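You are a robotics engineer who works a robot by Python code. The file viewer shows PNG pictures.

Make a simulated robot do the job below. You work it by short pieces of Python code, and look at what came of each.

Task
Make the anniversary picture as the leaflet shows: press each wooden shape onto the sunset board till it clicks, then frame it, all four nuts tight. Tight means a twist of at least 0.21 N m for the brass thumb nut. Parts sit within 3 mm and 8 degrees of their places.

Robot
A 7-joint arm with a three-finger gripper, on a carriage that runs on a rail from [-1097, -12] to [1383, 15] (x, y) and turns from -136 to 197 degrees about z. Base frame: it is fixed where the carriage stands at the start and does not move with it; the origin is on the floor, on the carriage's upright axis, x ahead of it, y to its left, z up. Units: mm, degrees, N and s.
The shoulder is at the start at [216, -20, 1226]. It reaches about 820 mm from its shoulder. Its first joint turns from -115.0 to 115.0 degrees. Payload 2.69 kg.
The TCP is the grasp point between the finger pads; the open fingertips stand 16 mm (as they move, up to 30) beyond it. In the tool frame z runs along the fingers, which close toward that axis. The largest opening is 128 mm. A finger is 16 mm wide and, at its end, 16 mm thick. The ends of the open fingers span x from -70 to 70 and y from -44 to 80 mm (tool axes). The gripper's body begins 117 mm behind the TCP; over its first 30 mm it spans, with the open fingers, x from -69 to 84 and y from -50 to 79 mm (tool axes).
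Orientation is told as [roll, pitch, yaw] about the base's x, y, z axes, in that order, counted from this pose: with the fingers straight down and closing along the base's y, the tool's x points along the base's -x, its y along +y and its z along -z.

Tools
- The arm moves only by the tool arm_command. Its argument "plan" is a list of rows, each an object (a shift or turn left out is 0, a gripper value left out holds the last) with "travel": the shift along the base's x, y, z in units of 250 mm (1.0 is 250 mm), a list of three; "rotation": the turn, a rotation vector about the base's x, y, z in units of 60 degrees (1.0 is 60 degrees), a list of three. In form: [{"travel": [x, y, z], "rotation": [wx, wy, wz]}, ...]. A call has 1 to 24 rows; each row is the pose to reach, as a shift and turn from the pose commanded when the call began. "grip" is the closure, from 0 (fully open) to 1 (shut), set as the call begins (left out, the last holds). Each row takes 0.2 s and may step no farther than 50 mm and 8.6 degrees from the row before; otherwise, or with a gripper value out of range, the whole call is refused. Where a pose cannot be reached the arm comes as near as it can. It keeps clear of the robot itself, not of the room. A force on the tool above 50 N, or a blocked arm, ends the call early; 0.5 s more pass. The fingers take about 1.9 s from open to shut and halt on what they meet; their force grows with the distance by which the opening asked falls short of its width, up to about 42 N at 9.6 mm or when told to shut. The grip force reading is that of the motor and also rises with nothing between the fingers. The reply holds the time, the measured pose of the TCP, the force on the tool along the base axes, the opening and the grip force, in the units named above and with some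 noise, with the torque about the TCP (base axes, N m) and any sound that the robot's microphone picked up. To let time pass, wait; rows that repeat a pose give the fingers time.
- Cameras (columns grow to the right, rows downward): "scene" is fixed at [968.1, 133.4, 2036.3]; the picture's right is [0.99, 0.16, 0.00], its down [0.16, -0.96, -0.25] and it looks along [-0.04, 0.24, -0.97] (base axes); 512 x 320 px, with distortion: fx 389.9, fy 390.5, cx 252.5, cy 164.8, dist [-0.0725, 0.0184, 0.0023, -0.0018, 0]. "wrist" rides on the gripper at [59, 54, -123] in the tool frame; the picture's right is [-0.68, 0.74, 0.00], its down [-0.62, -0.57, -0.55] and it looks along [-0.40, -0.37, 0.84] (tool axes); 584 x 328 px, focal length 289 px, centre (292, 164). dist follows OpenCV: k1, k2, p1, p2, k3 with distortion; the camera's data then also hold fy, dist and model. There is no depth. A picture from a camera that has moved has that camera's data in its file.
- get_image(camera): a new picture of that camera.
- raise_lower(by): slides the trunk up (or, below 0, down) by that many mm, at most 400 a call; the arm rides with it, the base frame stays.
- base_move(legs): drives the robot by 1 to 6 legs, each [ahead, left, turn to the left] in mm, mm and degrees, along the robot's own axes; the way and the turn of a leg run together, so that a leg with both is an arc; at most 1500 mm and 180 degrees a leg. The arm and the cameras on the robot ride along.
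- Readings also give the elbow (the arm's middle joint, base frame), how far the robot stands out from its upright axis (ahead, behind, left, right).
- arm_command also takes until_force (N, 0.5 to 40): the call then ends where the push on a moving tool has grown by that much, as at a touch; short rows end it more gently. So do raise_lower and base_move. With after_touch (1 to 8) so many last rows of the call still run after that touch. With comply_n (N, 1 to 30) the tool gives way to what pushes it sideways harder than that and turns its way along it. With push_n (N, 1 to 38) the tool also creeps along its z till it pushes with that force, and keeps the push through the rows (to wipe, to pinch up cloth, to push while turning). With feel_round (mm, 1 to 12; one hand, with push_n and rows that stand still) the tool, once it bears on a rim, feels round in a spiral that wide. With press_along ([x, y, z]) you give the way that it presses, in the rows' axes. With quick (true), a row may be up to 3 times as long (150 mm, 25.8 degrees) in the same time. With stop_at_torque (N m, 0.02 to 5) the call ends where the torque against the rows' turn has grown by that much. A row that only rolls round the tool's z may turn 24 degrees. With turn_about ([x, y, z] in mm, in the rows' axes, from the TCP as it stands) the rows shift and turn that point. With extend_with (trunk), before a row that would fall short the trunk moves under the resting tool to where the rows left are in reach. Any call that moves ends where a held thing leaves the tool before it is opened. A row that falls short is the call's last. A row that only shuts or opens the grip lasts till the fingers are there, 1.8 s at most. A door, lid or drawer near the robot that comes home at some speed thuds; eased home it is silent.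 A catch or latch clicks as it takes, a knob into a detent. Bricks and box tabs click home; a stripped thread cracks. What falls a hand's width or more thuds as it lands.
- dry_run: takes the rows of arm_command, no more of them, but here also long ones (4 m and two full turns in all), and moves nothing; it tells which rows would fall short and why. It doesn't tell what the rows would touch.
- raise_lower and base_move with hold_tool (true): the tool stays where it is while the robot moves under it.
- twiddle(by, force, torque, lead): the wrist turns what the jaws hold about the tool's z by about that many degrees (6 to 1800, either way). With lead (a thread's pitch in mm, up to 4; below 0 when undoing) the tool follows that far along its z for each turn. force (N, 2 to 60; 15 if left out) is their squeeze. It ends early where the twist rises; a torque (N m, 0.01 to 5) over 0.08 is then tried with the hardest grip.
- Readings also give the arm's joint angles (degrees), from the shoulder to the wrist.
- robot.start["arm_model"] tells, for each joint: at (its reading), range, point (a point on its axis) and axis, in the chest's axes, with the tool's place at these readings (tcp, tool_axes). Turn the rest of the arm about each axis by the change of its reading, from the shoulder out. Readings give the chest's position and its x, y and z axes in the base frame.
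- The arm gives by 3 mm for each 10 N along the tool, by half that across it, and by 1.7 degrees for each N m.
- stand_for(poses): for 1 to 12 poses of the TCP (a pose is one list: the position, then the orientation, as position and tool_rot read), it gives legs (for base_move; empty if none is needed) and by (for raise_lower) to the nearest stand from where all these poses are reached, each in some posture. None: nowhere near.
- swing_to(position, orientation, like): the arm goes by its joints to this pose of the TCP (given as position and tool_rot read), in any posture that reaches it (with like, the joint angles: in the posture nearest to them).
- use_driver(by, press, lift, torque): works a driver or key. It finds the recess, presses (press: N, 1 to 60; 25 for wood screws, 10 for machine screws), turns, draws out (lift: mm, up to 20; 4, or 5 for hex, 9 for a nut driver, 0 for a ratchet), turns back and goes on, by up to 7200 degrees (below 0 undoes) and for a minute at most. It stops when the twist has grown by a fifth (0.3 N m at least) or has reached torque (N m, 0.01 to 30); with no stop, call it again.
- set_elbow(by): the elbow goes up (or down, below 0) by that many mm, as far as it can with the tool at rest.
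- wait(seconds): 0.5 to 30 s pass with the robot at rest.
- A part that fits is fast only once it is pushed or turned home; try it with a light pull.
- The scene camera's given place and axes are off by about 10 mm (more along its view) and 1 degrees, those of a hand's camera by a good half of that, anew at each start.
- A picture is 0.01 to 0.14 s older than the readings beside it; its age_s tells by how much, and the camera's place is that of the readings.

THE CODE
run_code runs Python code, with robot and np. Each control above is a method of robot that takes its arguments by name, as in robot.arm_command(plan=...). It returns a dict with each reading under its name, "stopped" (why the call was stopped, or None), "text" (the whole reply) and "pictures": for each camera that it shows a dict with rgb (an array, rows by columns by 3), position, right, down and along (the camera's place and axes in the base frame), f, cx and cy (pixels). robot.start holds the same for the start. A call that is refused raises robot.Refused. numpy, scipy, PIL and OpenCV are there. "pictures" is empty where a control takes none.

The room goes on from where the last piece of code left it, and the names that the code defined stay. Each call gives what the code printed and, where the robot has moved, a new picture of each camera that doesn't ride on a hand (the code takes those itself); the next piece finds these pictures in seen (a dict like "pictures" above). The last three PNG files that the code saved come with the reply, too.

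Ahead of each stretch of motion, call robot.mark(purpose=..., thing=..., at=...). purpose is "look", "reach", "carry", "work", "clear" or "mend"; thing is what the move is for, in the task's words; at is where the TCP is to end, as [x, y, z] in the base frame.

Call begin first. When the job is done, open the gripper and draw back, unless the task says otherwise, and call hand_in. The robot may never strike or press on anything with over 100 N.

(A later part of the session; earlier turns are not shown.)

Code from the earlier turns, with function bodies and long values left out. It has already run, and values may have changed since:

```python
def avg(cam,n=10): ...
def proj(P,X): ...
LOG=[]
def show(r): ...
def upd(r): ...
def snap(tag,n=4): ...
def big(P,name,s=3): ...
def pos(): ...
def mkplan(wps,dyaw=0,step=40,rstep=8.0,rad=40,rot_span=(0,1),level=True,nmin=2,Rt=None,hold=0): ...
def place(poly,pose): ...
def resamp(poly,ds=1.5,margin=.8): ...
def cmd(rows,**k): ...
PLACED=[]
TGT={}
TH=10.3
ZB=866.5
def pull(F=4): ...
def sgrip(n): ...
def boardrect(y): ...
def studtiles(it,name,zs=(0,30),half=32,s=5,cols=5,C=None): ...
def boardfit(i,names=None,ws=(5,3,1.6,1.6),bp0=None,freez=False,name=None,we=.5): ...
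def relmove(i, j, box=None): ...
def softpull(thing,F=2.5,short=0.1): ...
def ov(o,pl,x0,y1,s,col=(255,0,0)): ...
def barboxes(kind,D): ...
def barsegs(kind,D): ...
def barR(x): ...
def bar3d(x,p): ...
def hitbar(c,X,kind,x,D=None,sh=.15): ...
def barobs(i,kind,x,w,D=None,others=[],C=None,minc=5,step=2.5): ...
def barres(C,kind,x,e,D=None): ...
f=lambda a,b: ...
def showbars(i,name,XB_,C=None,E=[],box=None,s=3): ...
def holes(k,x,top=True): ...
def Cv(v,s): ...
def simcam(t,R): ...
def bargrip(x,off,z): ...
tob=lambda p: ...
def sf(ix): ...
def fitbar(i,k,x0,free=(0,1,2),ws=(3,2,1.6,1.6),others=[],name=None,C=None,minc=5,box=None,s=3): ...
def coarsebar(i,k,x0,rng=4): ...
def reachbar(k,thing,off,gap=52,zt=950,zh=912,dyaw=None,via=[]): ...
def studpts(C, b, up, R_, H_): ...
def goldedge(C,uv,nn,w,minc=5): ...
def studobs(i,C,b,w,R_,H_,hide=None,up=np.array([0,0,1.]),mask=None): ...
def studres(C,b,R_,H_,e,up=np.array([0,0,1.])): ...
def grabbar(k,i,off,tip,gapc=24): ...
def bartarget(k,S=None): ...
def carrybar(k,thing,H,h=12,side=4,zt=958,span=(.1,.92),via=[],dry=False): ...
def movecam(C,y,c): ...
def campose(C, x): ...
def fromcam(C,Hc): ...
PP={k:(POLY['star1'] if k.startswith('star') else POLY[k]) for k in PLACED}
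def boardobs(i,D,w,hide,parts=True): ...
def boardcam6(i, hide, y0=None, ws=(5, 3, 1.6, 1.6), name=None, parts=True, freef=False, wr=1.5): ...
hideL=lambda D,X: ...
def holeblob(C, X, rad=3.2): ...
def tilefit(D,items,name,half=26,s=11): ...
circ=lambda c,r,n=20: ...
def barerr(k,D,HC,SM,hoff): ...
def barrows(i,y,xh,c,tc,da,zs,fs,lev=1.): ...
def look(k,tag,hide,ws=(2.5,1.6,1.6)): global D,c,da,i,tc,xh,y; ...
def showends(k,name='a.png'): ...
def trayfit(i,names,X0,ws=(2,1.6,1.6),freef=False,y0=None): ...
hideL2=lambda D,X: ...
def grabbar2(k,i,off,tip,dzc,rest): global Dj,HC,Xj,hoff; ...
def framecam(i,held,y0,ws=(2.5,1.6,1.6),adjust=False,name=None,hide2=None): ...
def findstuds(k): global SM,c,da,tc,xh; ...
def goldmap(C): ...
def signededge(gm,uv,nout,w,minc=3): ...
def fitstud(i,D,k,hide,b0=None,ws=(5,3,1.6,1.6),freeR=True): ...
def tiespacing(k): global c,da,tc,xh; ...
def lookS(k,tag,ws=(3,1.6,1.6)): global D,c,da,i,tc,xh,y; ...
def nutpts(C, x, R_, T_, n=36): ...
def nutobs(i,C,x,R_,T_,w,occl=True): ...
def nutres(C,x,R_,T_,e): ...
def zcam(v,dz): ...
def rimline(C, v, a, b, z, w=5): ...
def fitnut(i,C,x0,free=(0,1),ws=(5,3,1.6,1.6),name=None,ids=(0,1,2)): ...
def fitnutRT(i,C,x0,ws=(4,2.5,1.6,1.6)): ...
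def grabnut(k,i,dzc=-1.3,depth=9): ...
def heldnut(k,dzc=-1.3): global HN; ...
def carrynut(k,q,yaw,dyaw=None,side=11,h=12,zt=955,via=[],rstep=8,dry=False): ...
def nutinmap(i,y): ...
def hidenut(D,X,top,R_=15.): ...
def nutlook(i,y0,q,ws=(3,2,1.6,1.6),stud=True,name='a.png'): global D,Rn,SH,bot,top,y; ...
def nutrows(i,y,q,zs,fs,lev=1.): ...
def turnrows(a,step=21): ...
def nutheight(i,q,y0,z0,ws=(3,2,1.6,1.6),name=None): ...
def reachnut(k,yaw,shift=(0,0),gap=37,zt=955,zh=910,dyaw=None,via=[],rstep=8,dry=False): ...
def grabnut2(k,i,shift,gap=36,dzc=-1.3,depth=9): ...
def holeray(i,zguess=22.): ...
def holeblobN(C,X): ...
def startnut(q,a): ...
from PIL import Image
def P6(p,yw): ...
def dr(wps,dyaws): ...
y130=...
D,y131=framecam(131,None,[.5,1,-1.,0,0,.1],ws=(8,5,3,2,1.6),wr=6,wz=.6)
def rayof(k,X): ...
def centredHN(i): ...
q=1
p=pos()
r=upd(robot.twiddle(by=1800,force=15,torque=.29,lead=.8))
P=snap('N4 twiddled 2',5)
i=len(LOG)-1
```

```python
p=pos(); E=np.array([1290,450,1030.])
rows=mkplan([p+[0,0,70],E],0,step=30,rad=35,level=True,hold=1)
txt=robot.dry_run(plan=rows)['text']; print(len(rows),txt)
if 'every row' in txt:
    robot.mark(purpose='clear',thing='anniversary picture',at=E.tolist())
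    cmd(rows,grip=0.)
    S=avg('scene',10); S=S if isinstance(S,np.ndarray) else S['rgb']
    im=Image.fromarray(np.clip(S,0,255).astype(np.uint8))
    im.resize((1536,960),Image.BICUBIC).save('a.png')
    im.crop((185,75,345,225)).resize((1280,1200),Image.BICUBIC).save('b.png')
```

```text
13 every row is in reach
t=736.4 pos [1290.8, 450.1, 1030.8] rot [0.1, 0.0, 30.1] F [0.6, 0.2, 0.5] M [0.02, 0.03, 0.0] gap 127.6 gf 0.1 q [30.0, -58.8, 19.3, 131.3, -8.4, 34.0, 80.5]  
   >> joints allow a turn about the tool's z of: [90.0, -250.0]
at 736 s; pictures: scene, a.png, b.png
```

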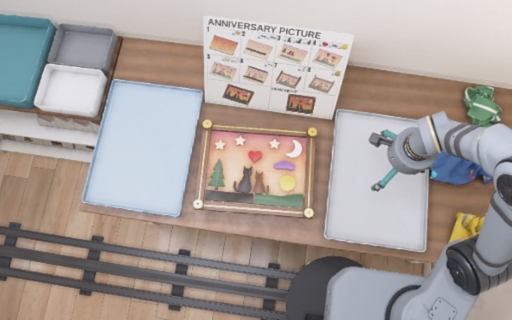

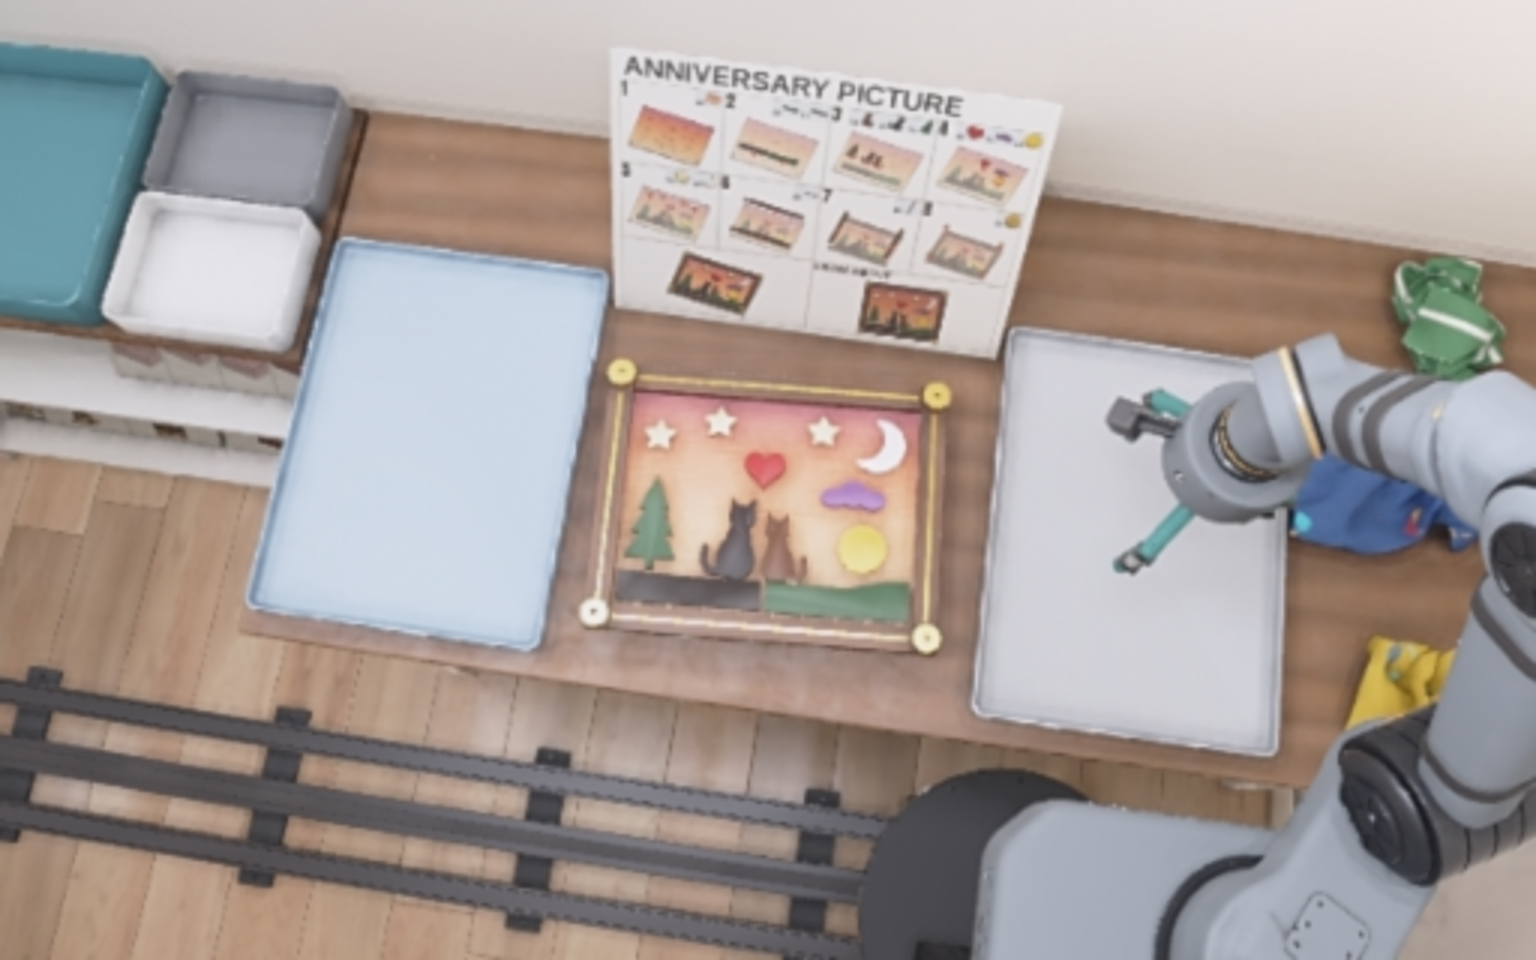

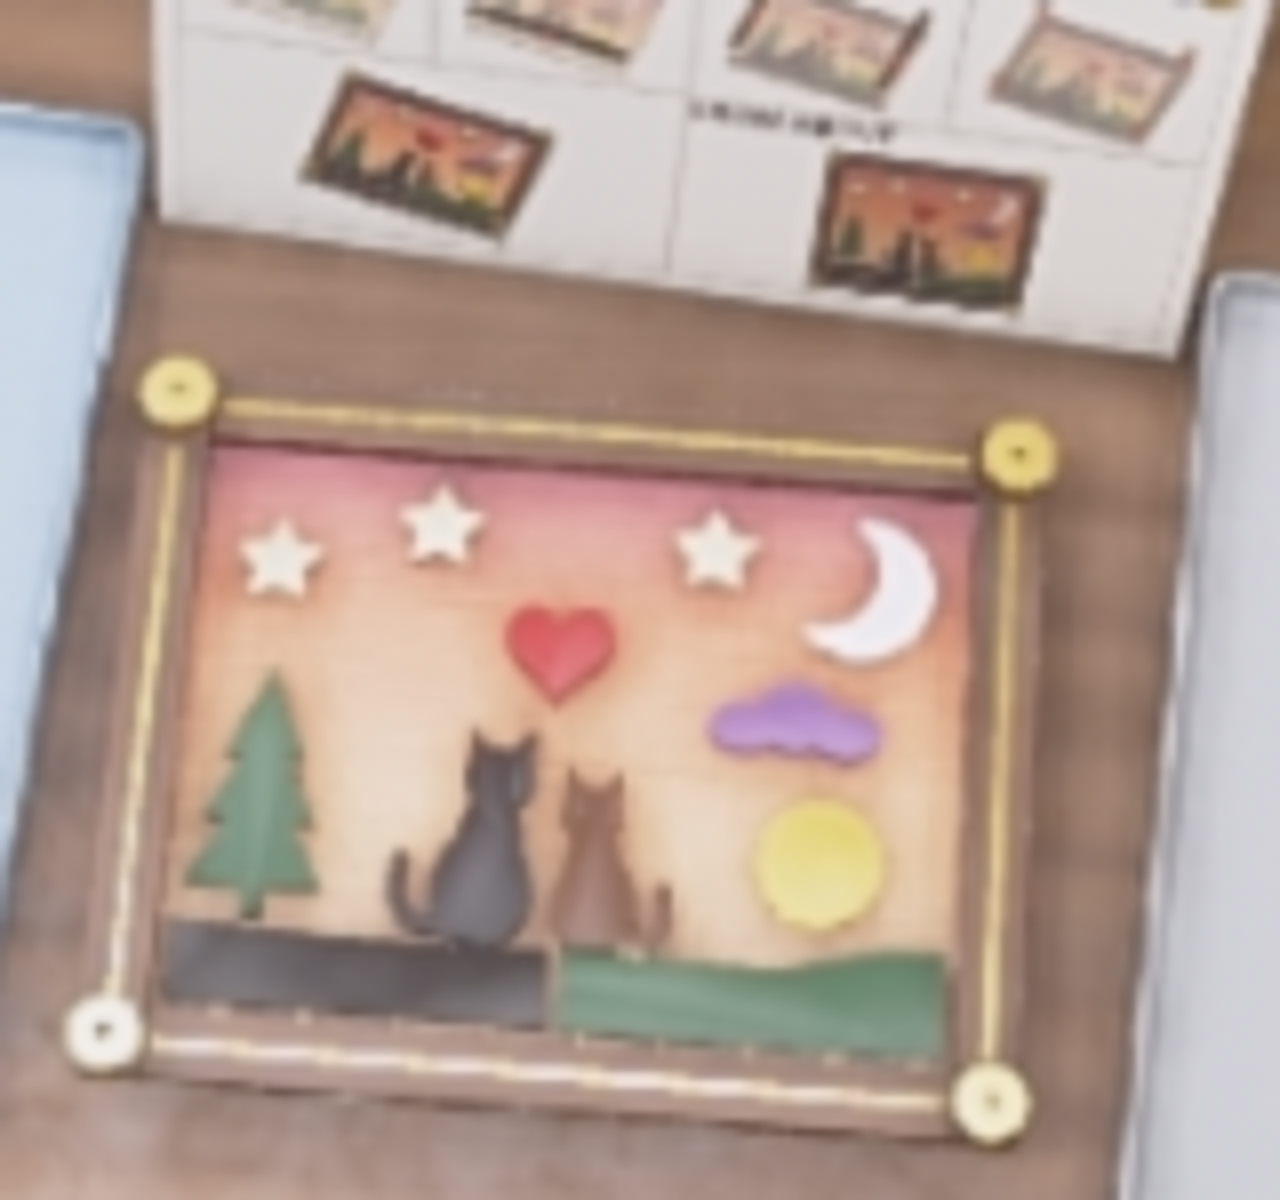

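```python
from PIL import ImageDraw
ims=[]
for k,y0 in ((131,y131),(130,y130),(140,[1.15,3.15,-1.25,.19,.07,.37])):
    Dk,_=framecam(k,None,y0,ws=(2,1.6),wr=6,wz=.6)
    im=Image.fromarray(np.clip(LOG[k]['rgb'],0,255).astype(np.uint8)).resize((584*3,328*3),Image.BICUBIC); d=ImageDraw.Draw(im)
    for s in PLACED:
        pp,_,_=resamp(place(PP[s],TGT[s]),2,0); X=np.c_[pp,np.full(len(pp),ZB+TH)]; X=X[(X-Dk['position'])@Dk['along']>30]
        if len(X):
            for u,v in (proj(Dk,X)+.5)*3: d.ellipse([u-1.5,v-1.5,u+1.5,v+1.5],fill=(0,90,255))
    ims.append(im)
ims[0].save('a.png'); Image.fromarray(np.vstack([np.array(ims[1])[330:],np.array(ims[2])[330:]])).save('b.png')
S0=robot.start['pictures']['scene']['rgb'].astype(float); df=np.abs(S*np.median(S0/np.maximum(S,1))-S0).mean(2)
Image.fromarray(np.clip(df*5,0,255).astype(np.uint8)).resize((1024,640)).save('c.png'); print(len(PLACED))
```

```text
frame view 131 [ 0.31 -0.54 -1.26 -0.05 -0.02  0.28] n 2113 med 0.02 sd [0.1  0.06 0.1  0.03 0.03 0.02] 
frame view 130 [-0.04 -0.51 -0.94 -0.08 -0.14  0.28] n 1972 med 0.02 sd [0.08 0.12 0.15 0.03 0.03 0.03] 
frame view 140 [ 1.08  3.09 -1.23  0.18  0.06  0.34] n 1944 med 0.03 sd [0.1  0.1  0.18 0.03 0.04 0.03] 
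12
at 736 s; pictures: a.png, b.png, c.png
```

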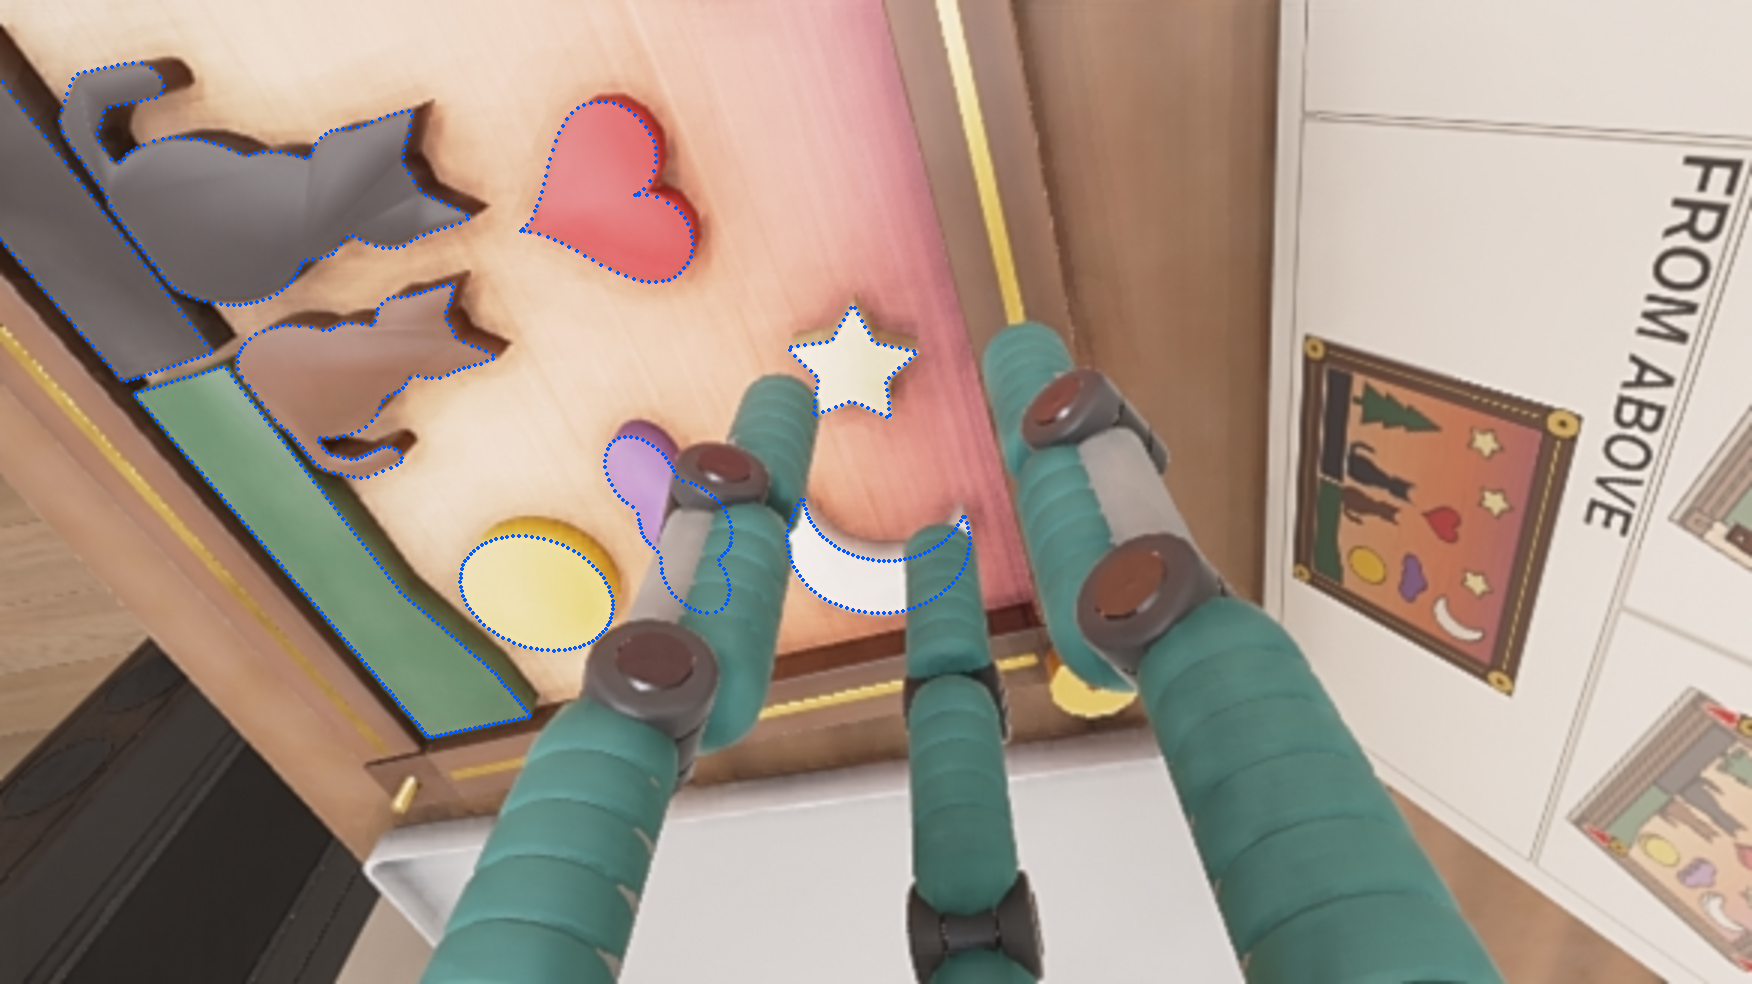

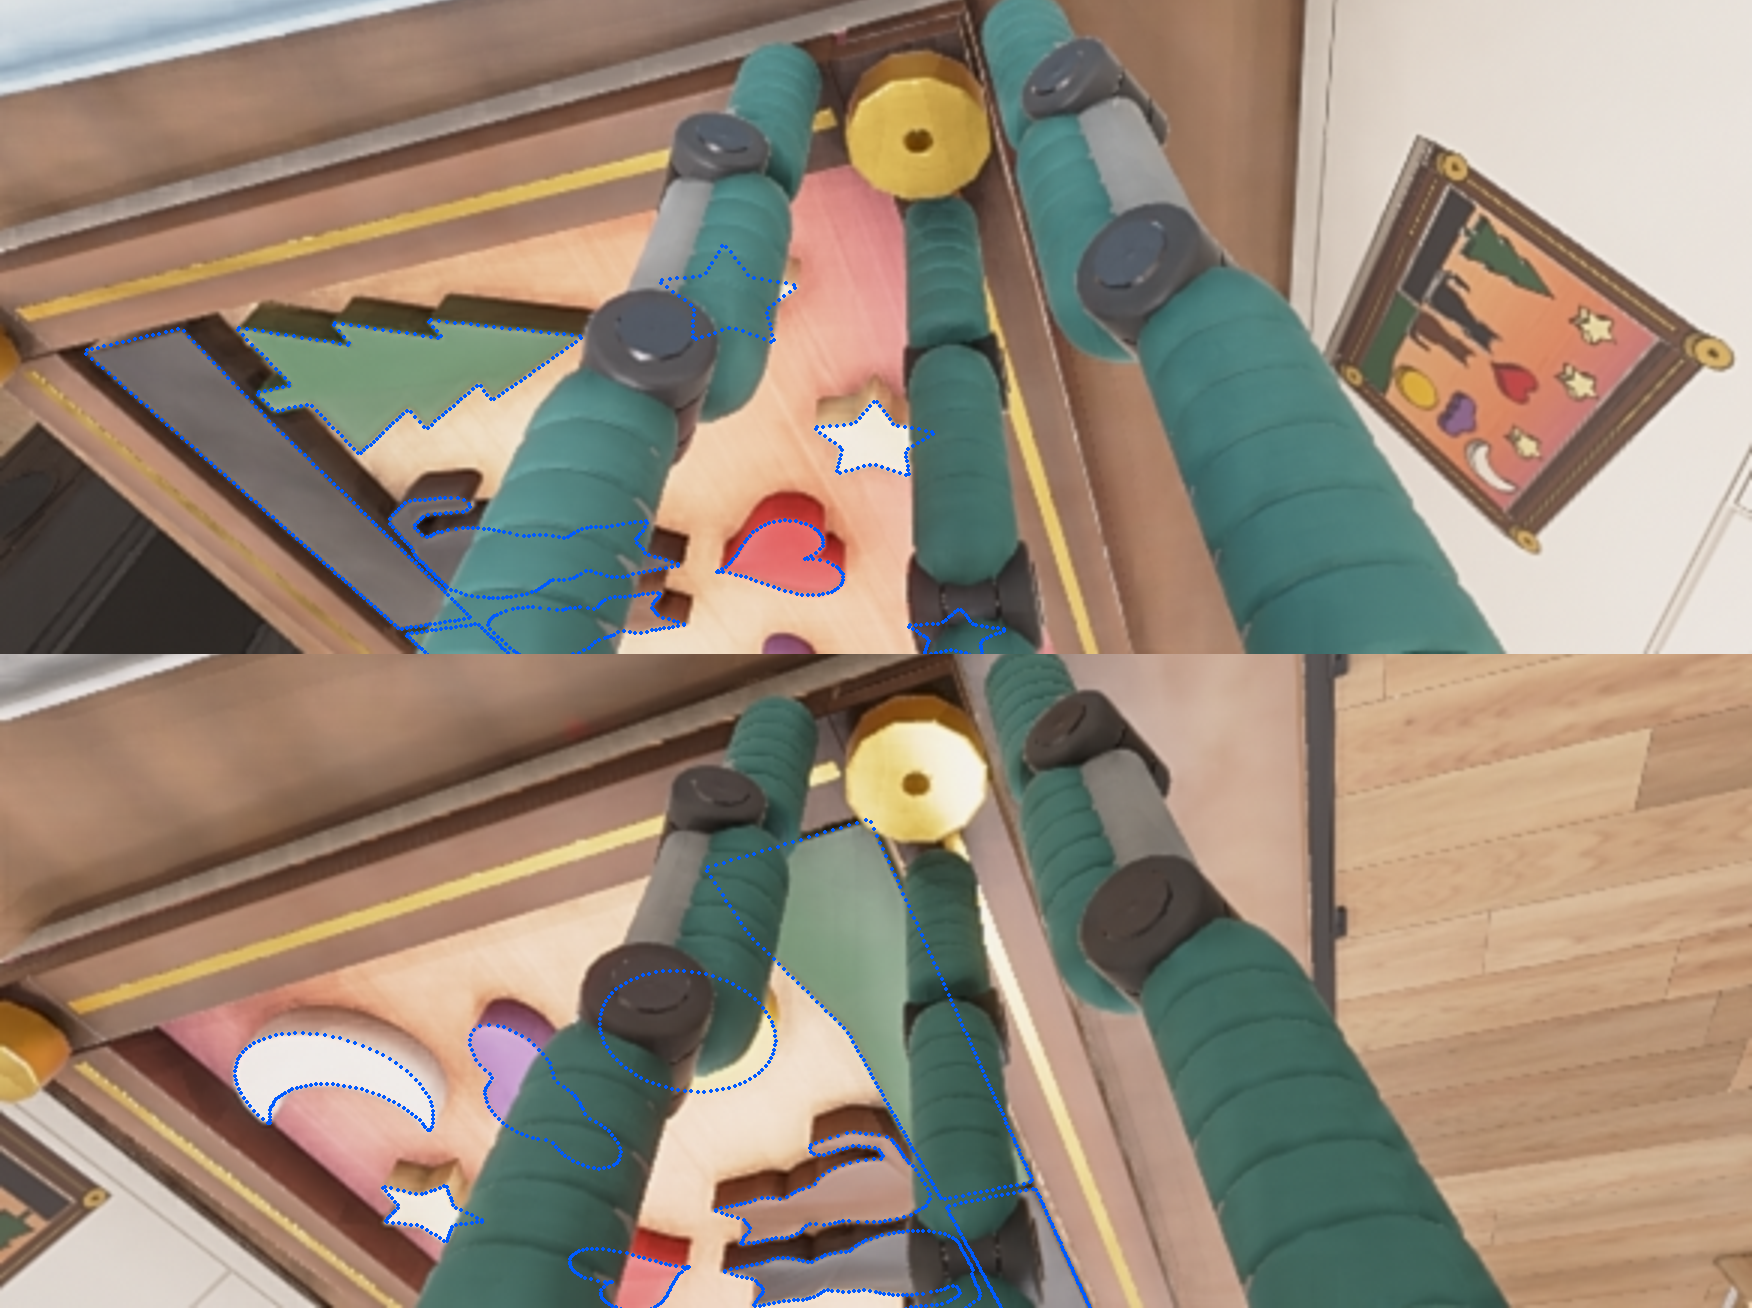

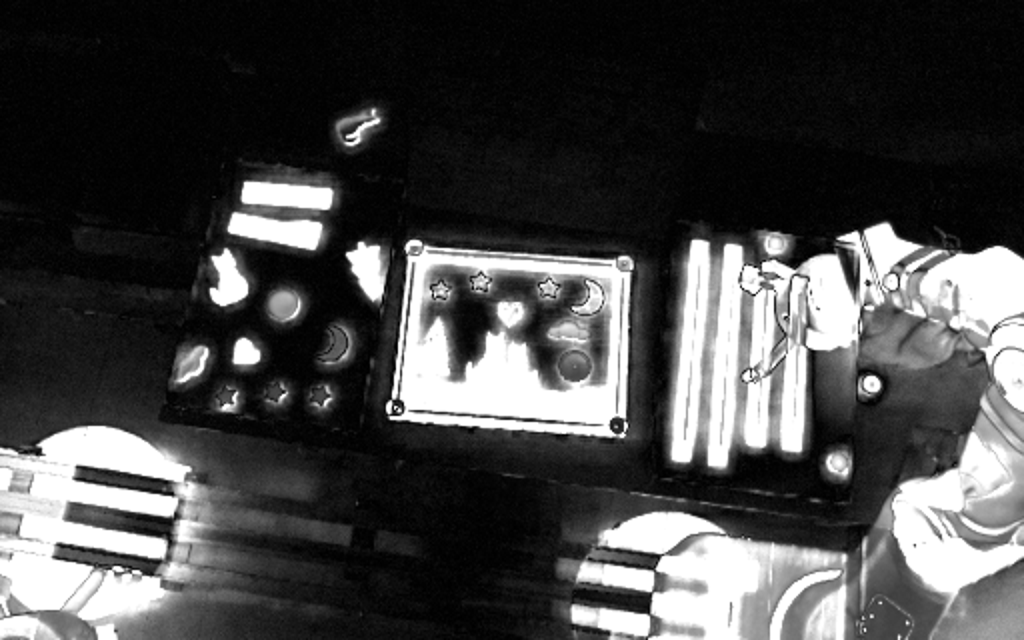

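Request:
hand_in()

```text
Handed in.
```

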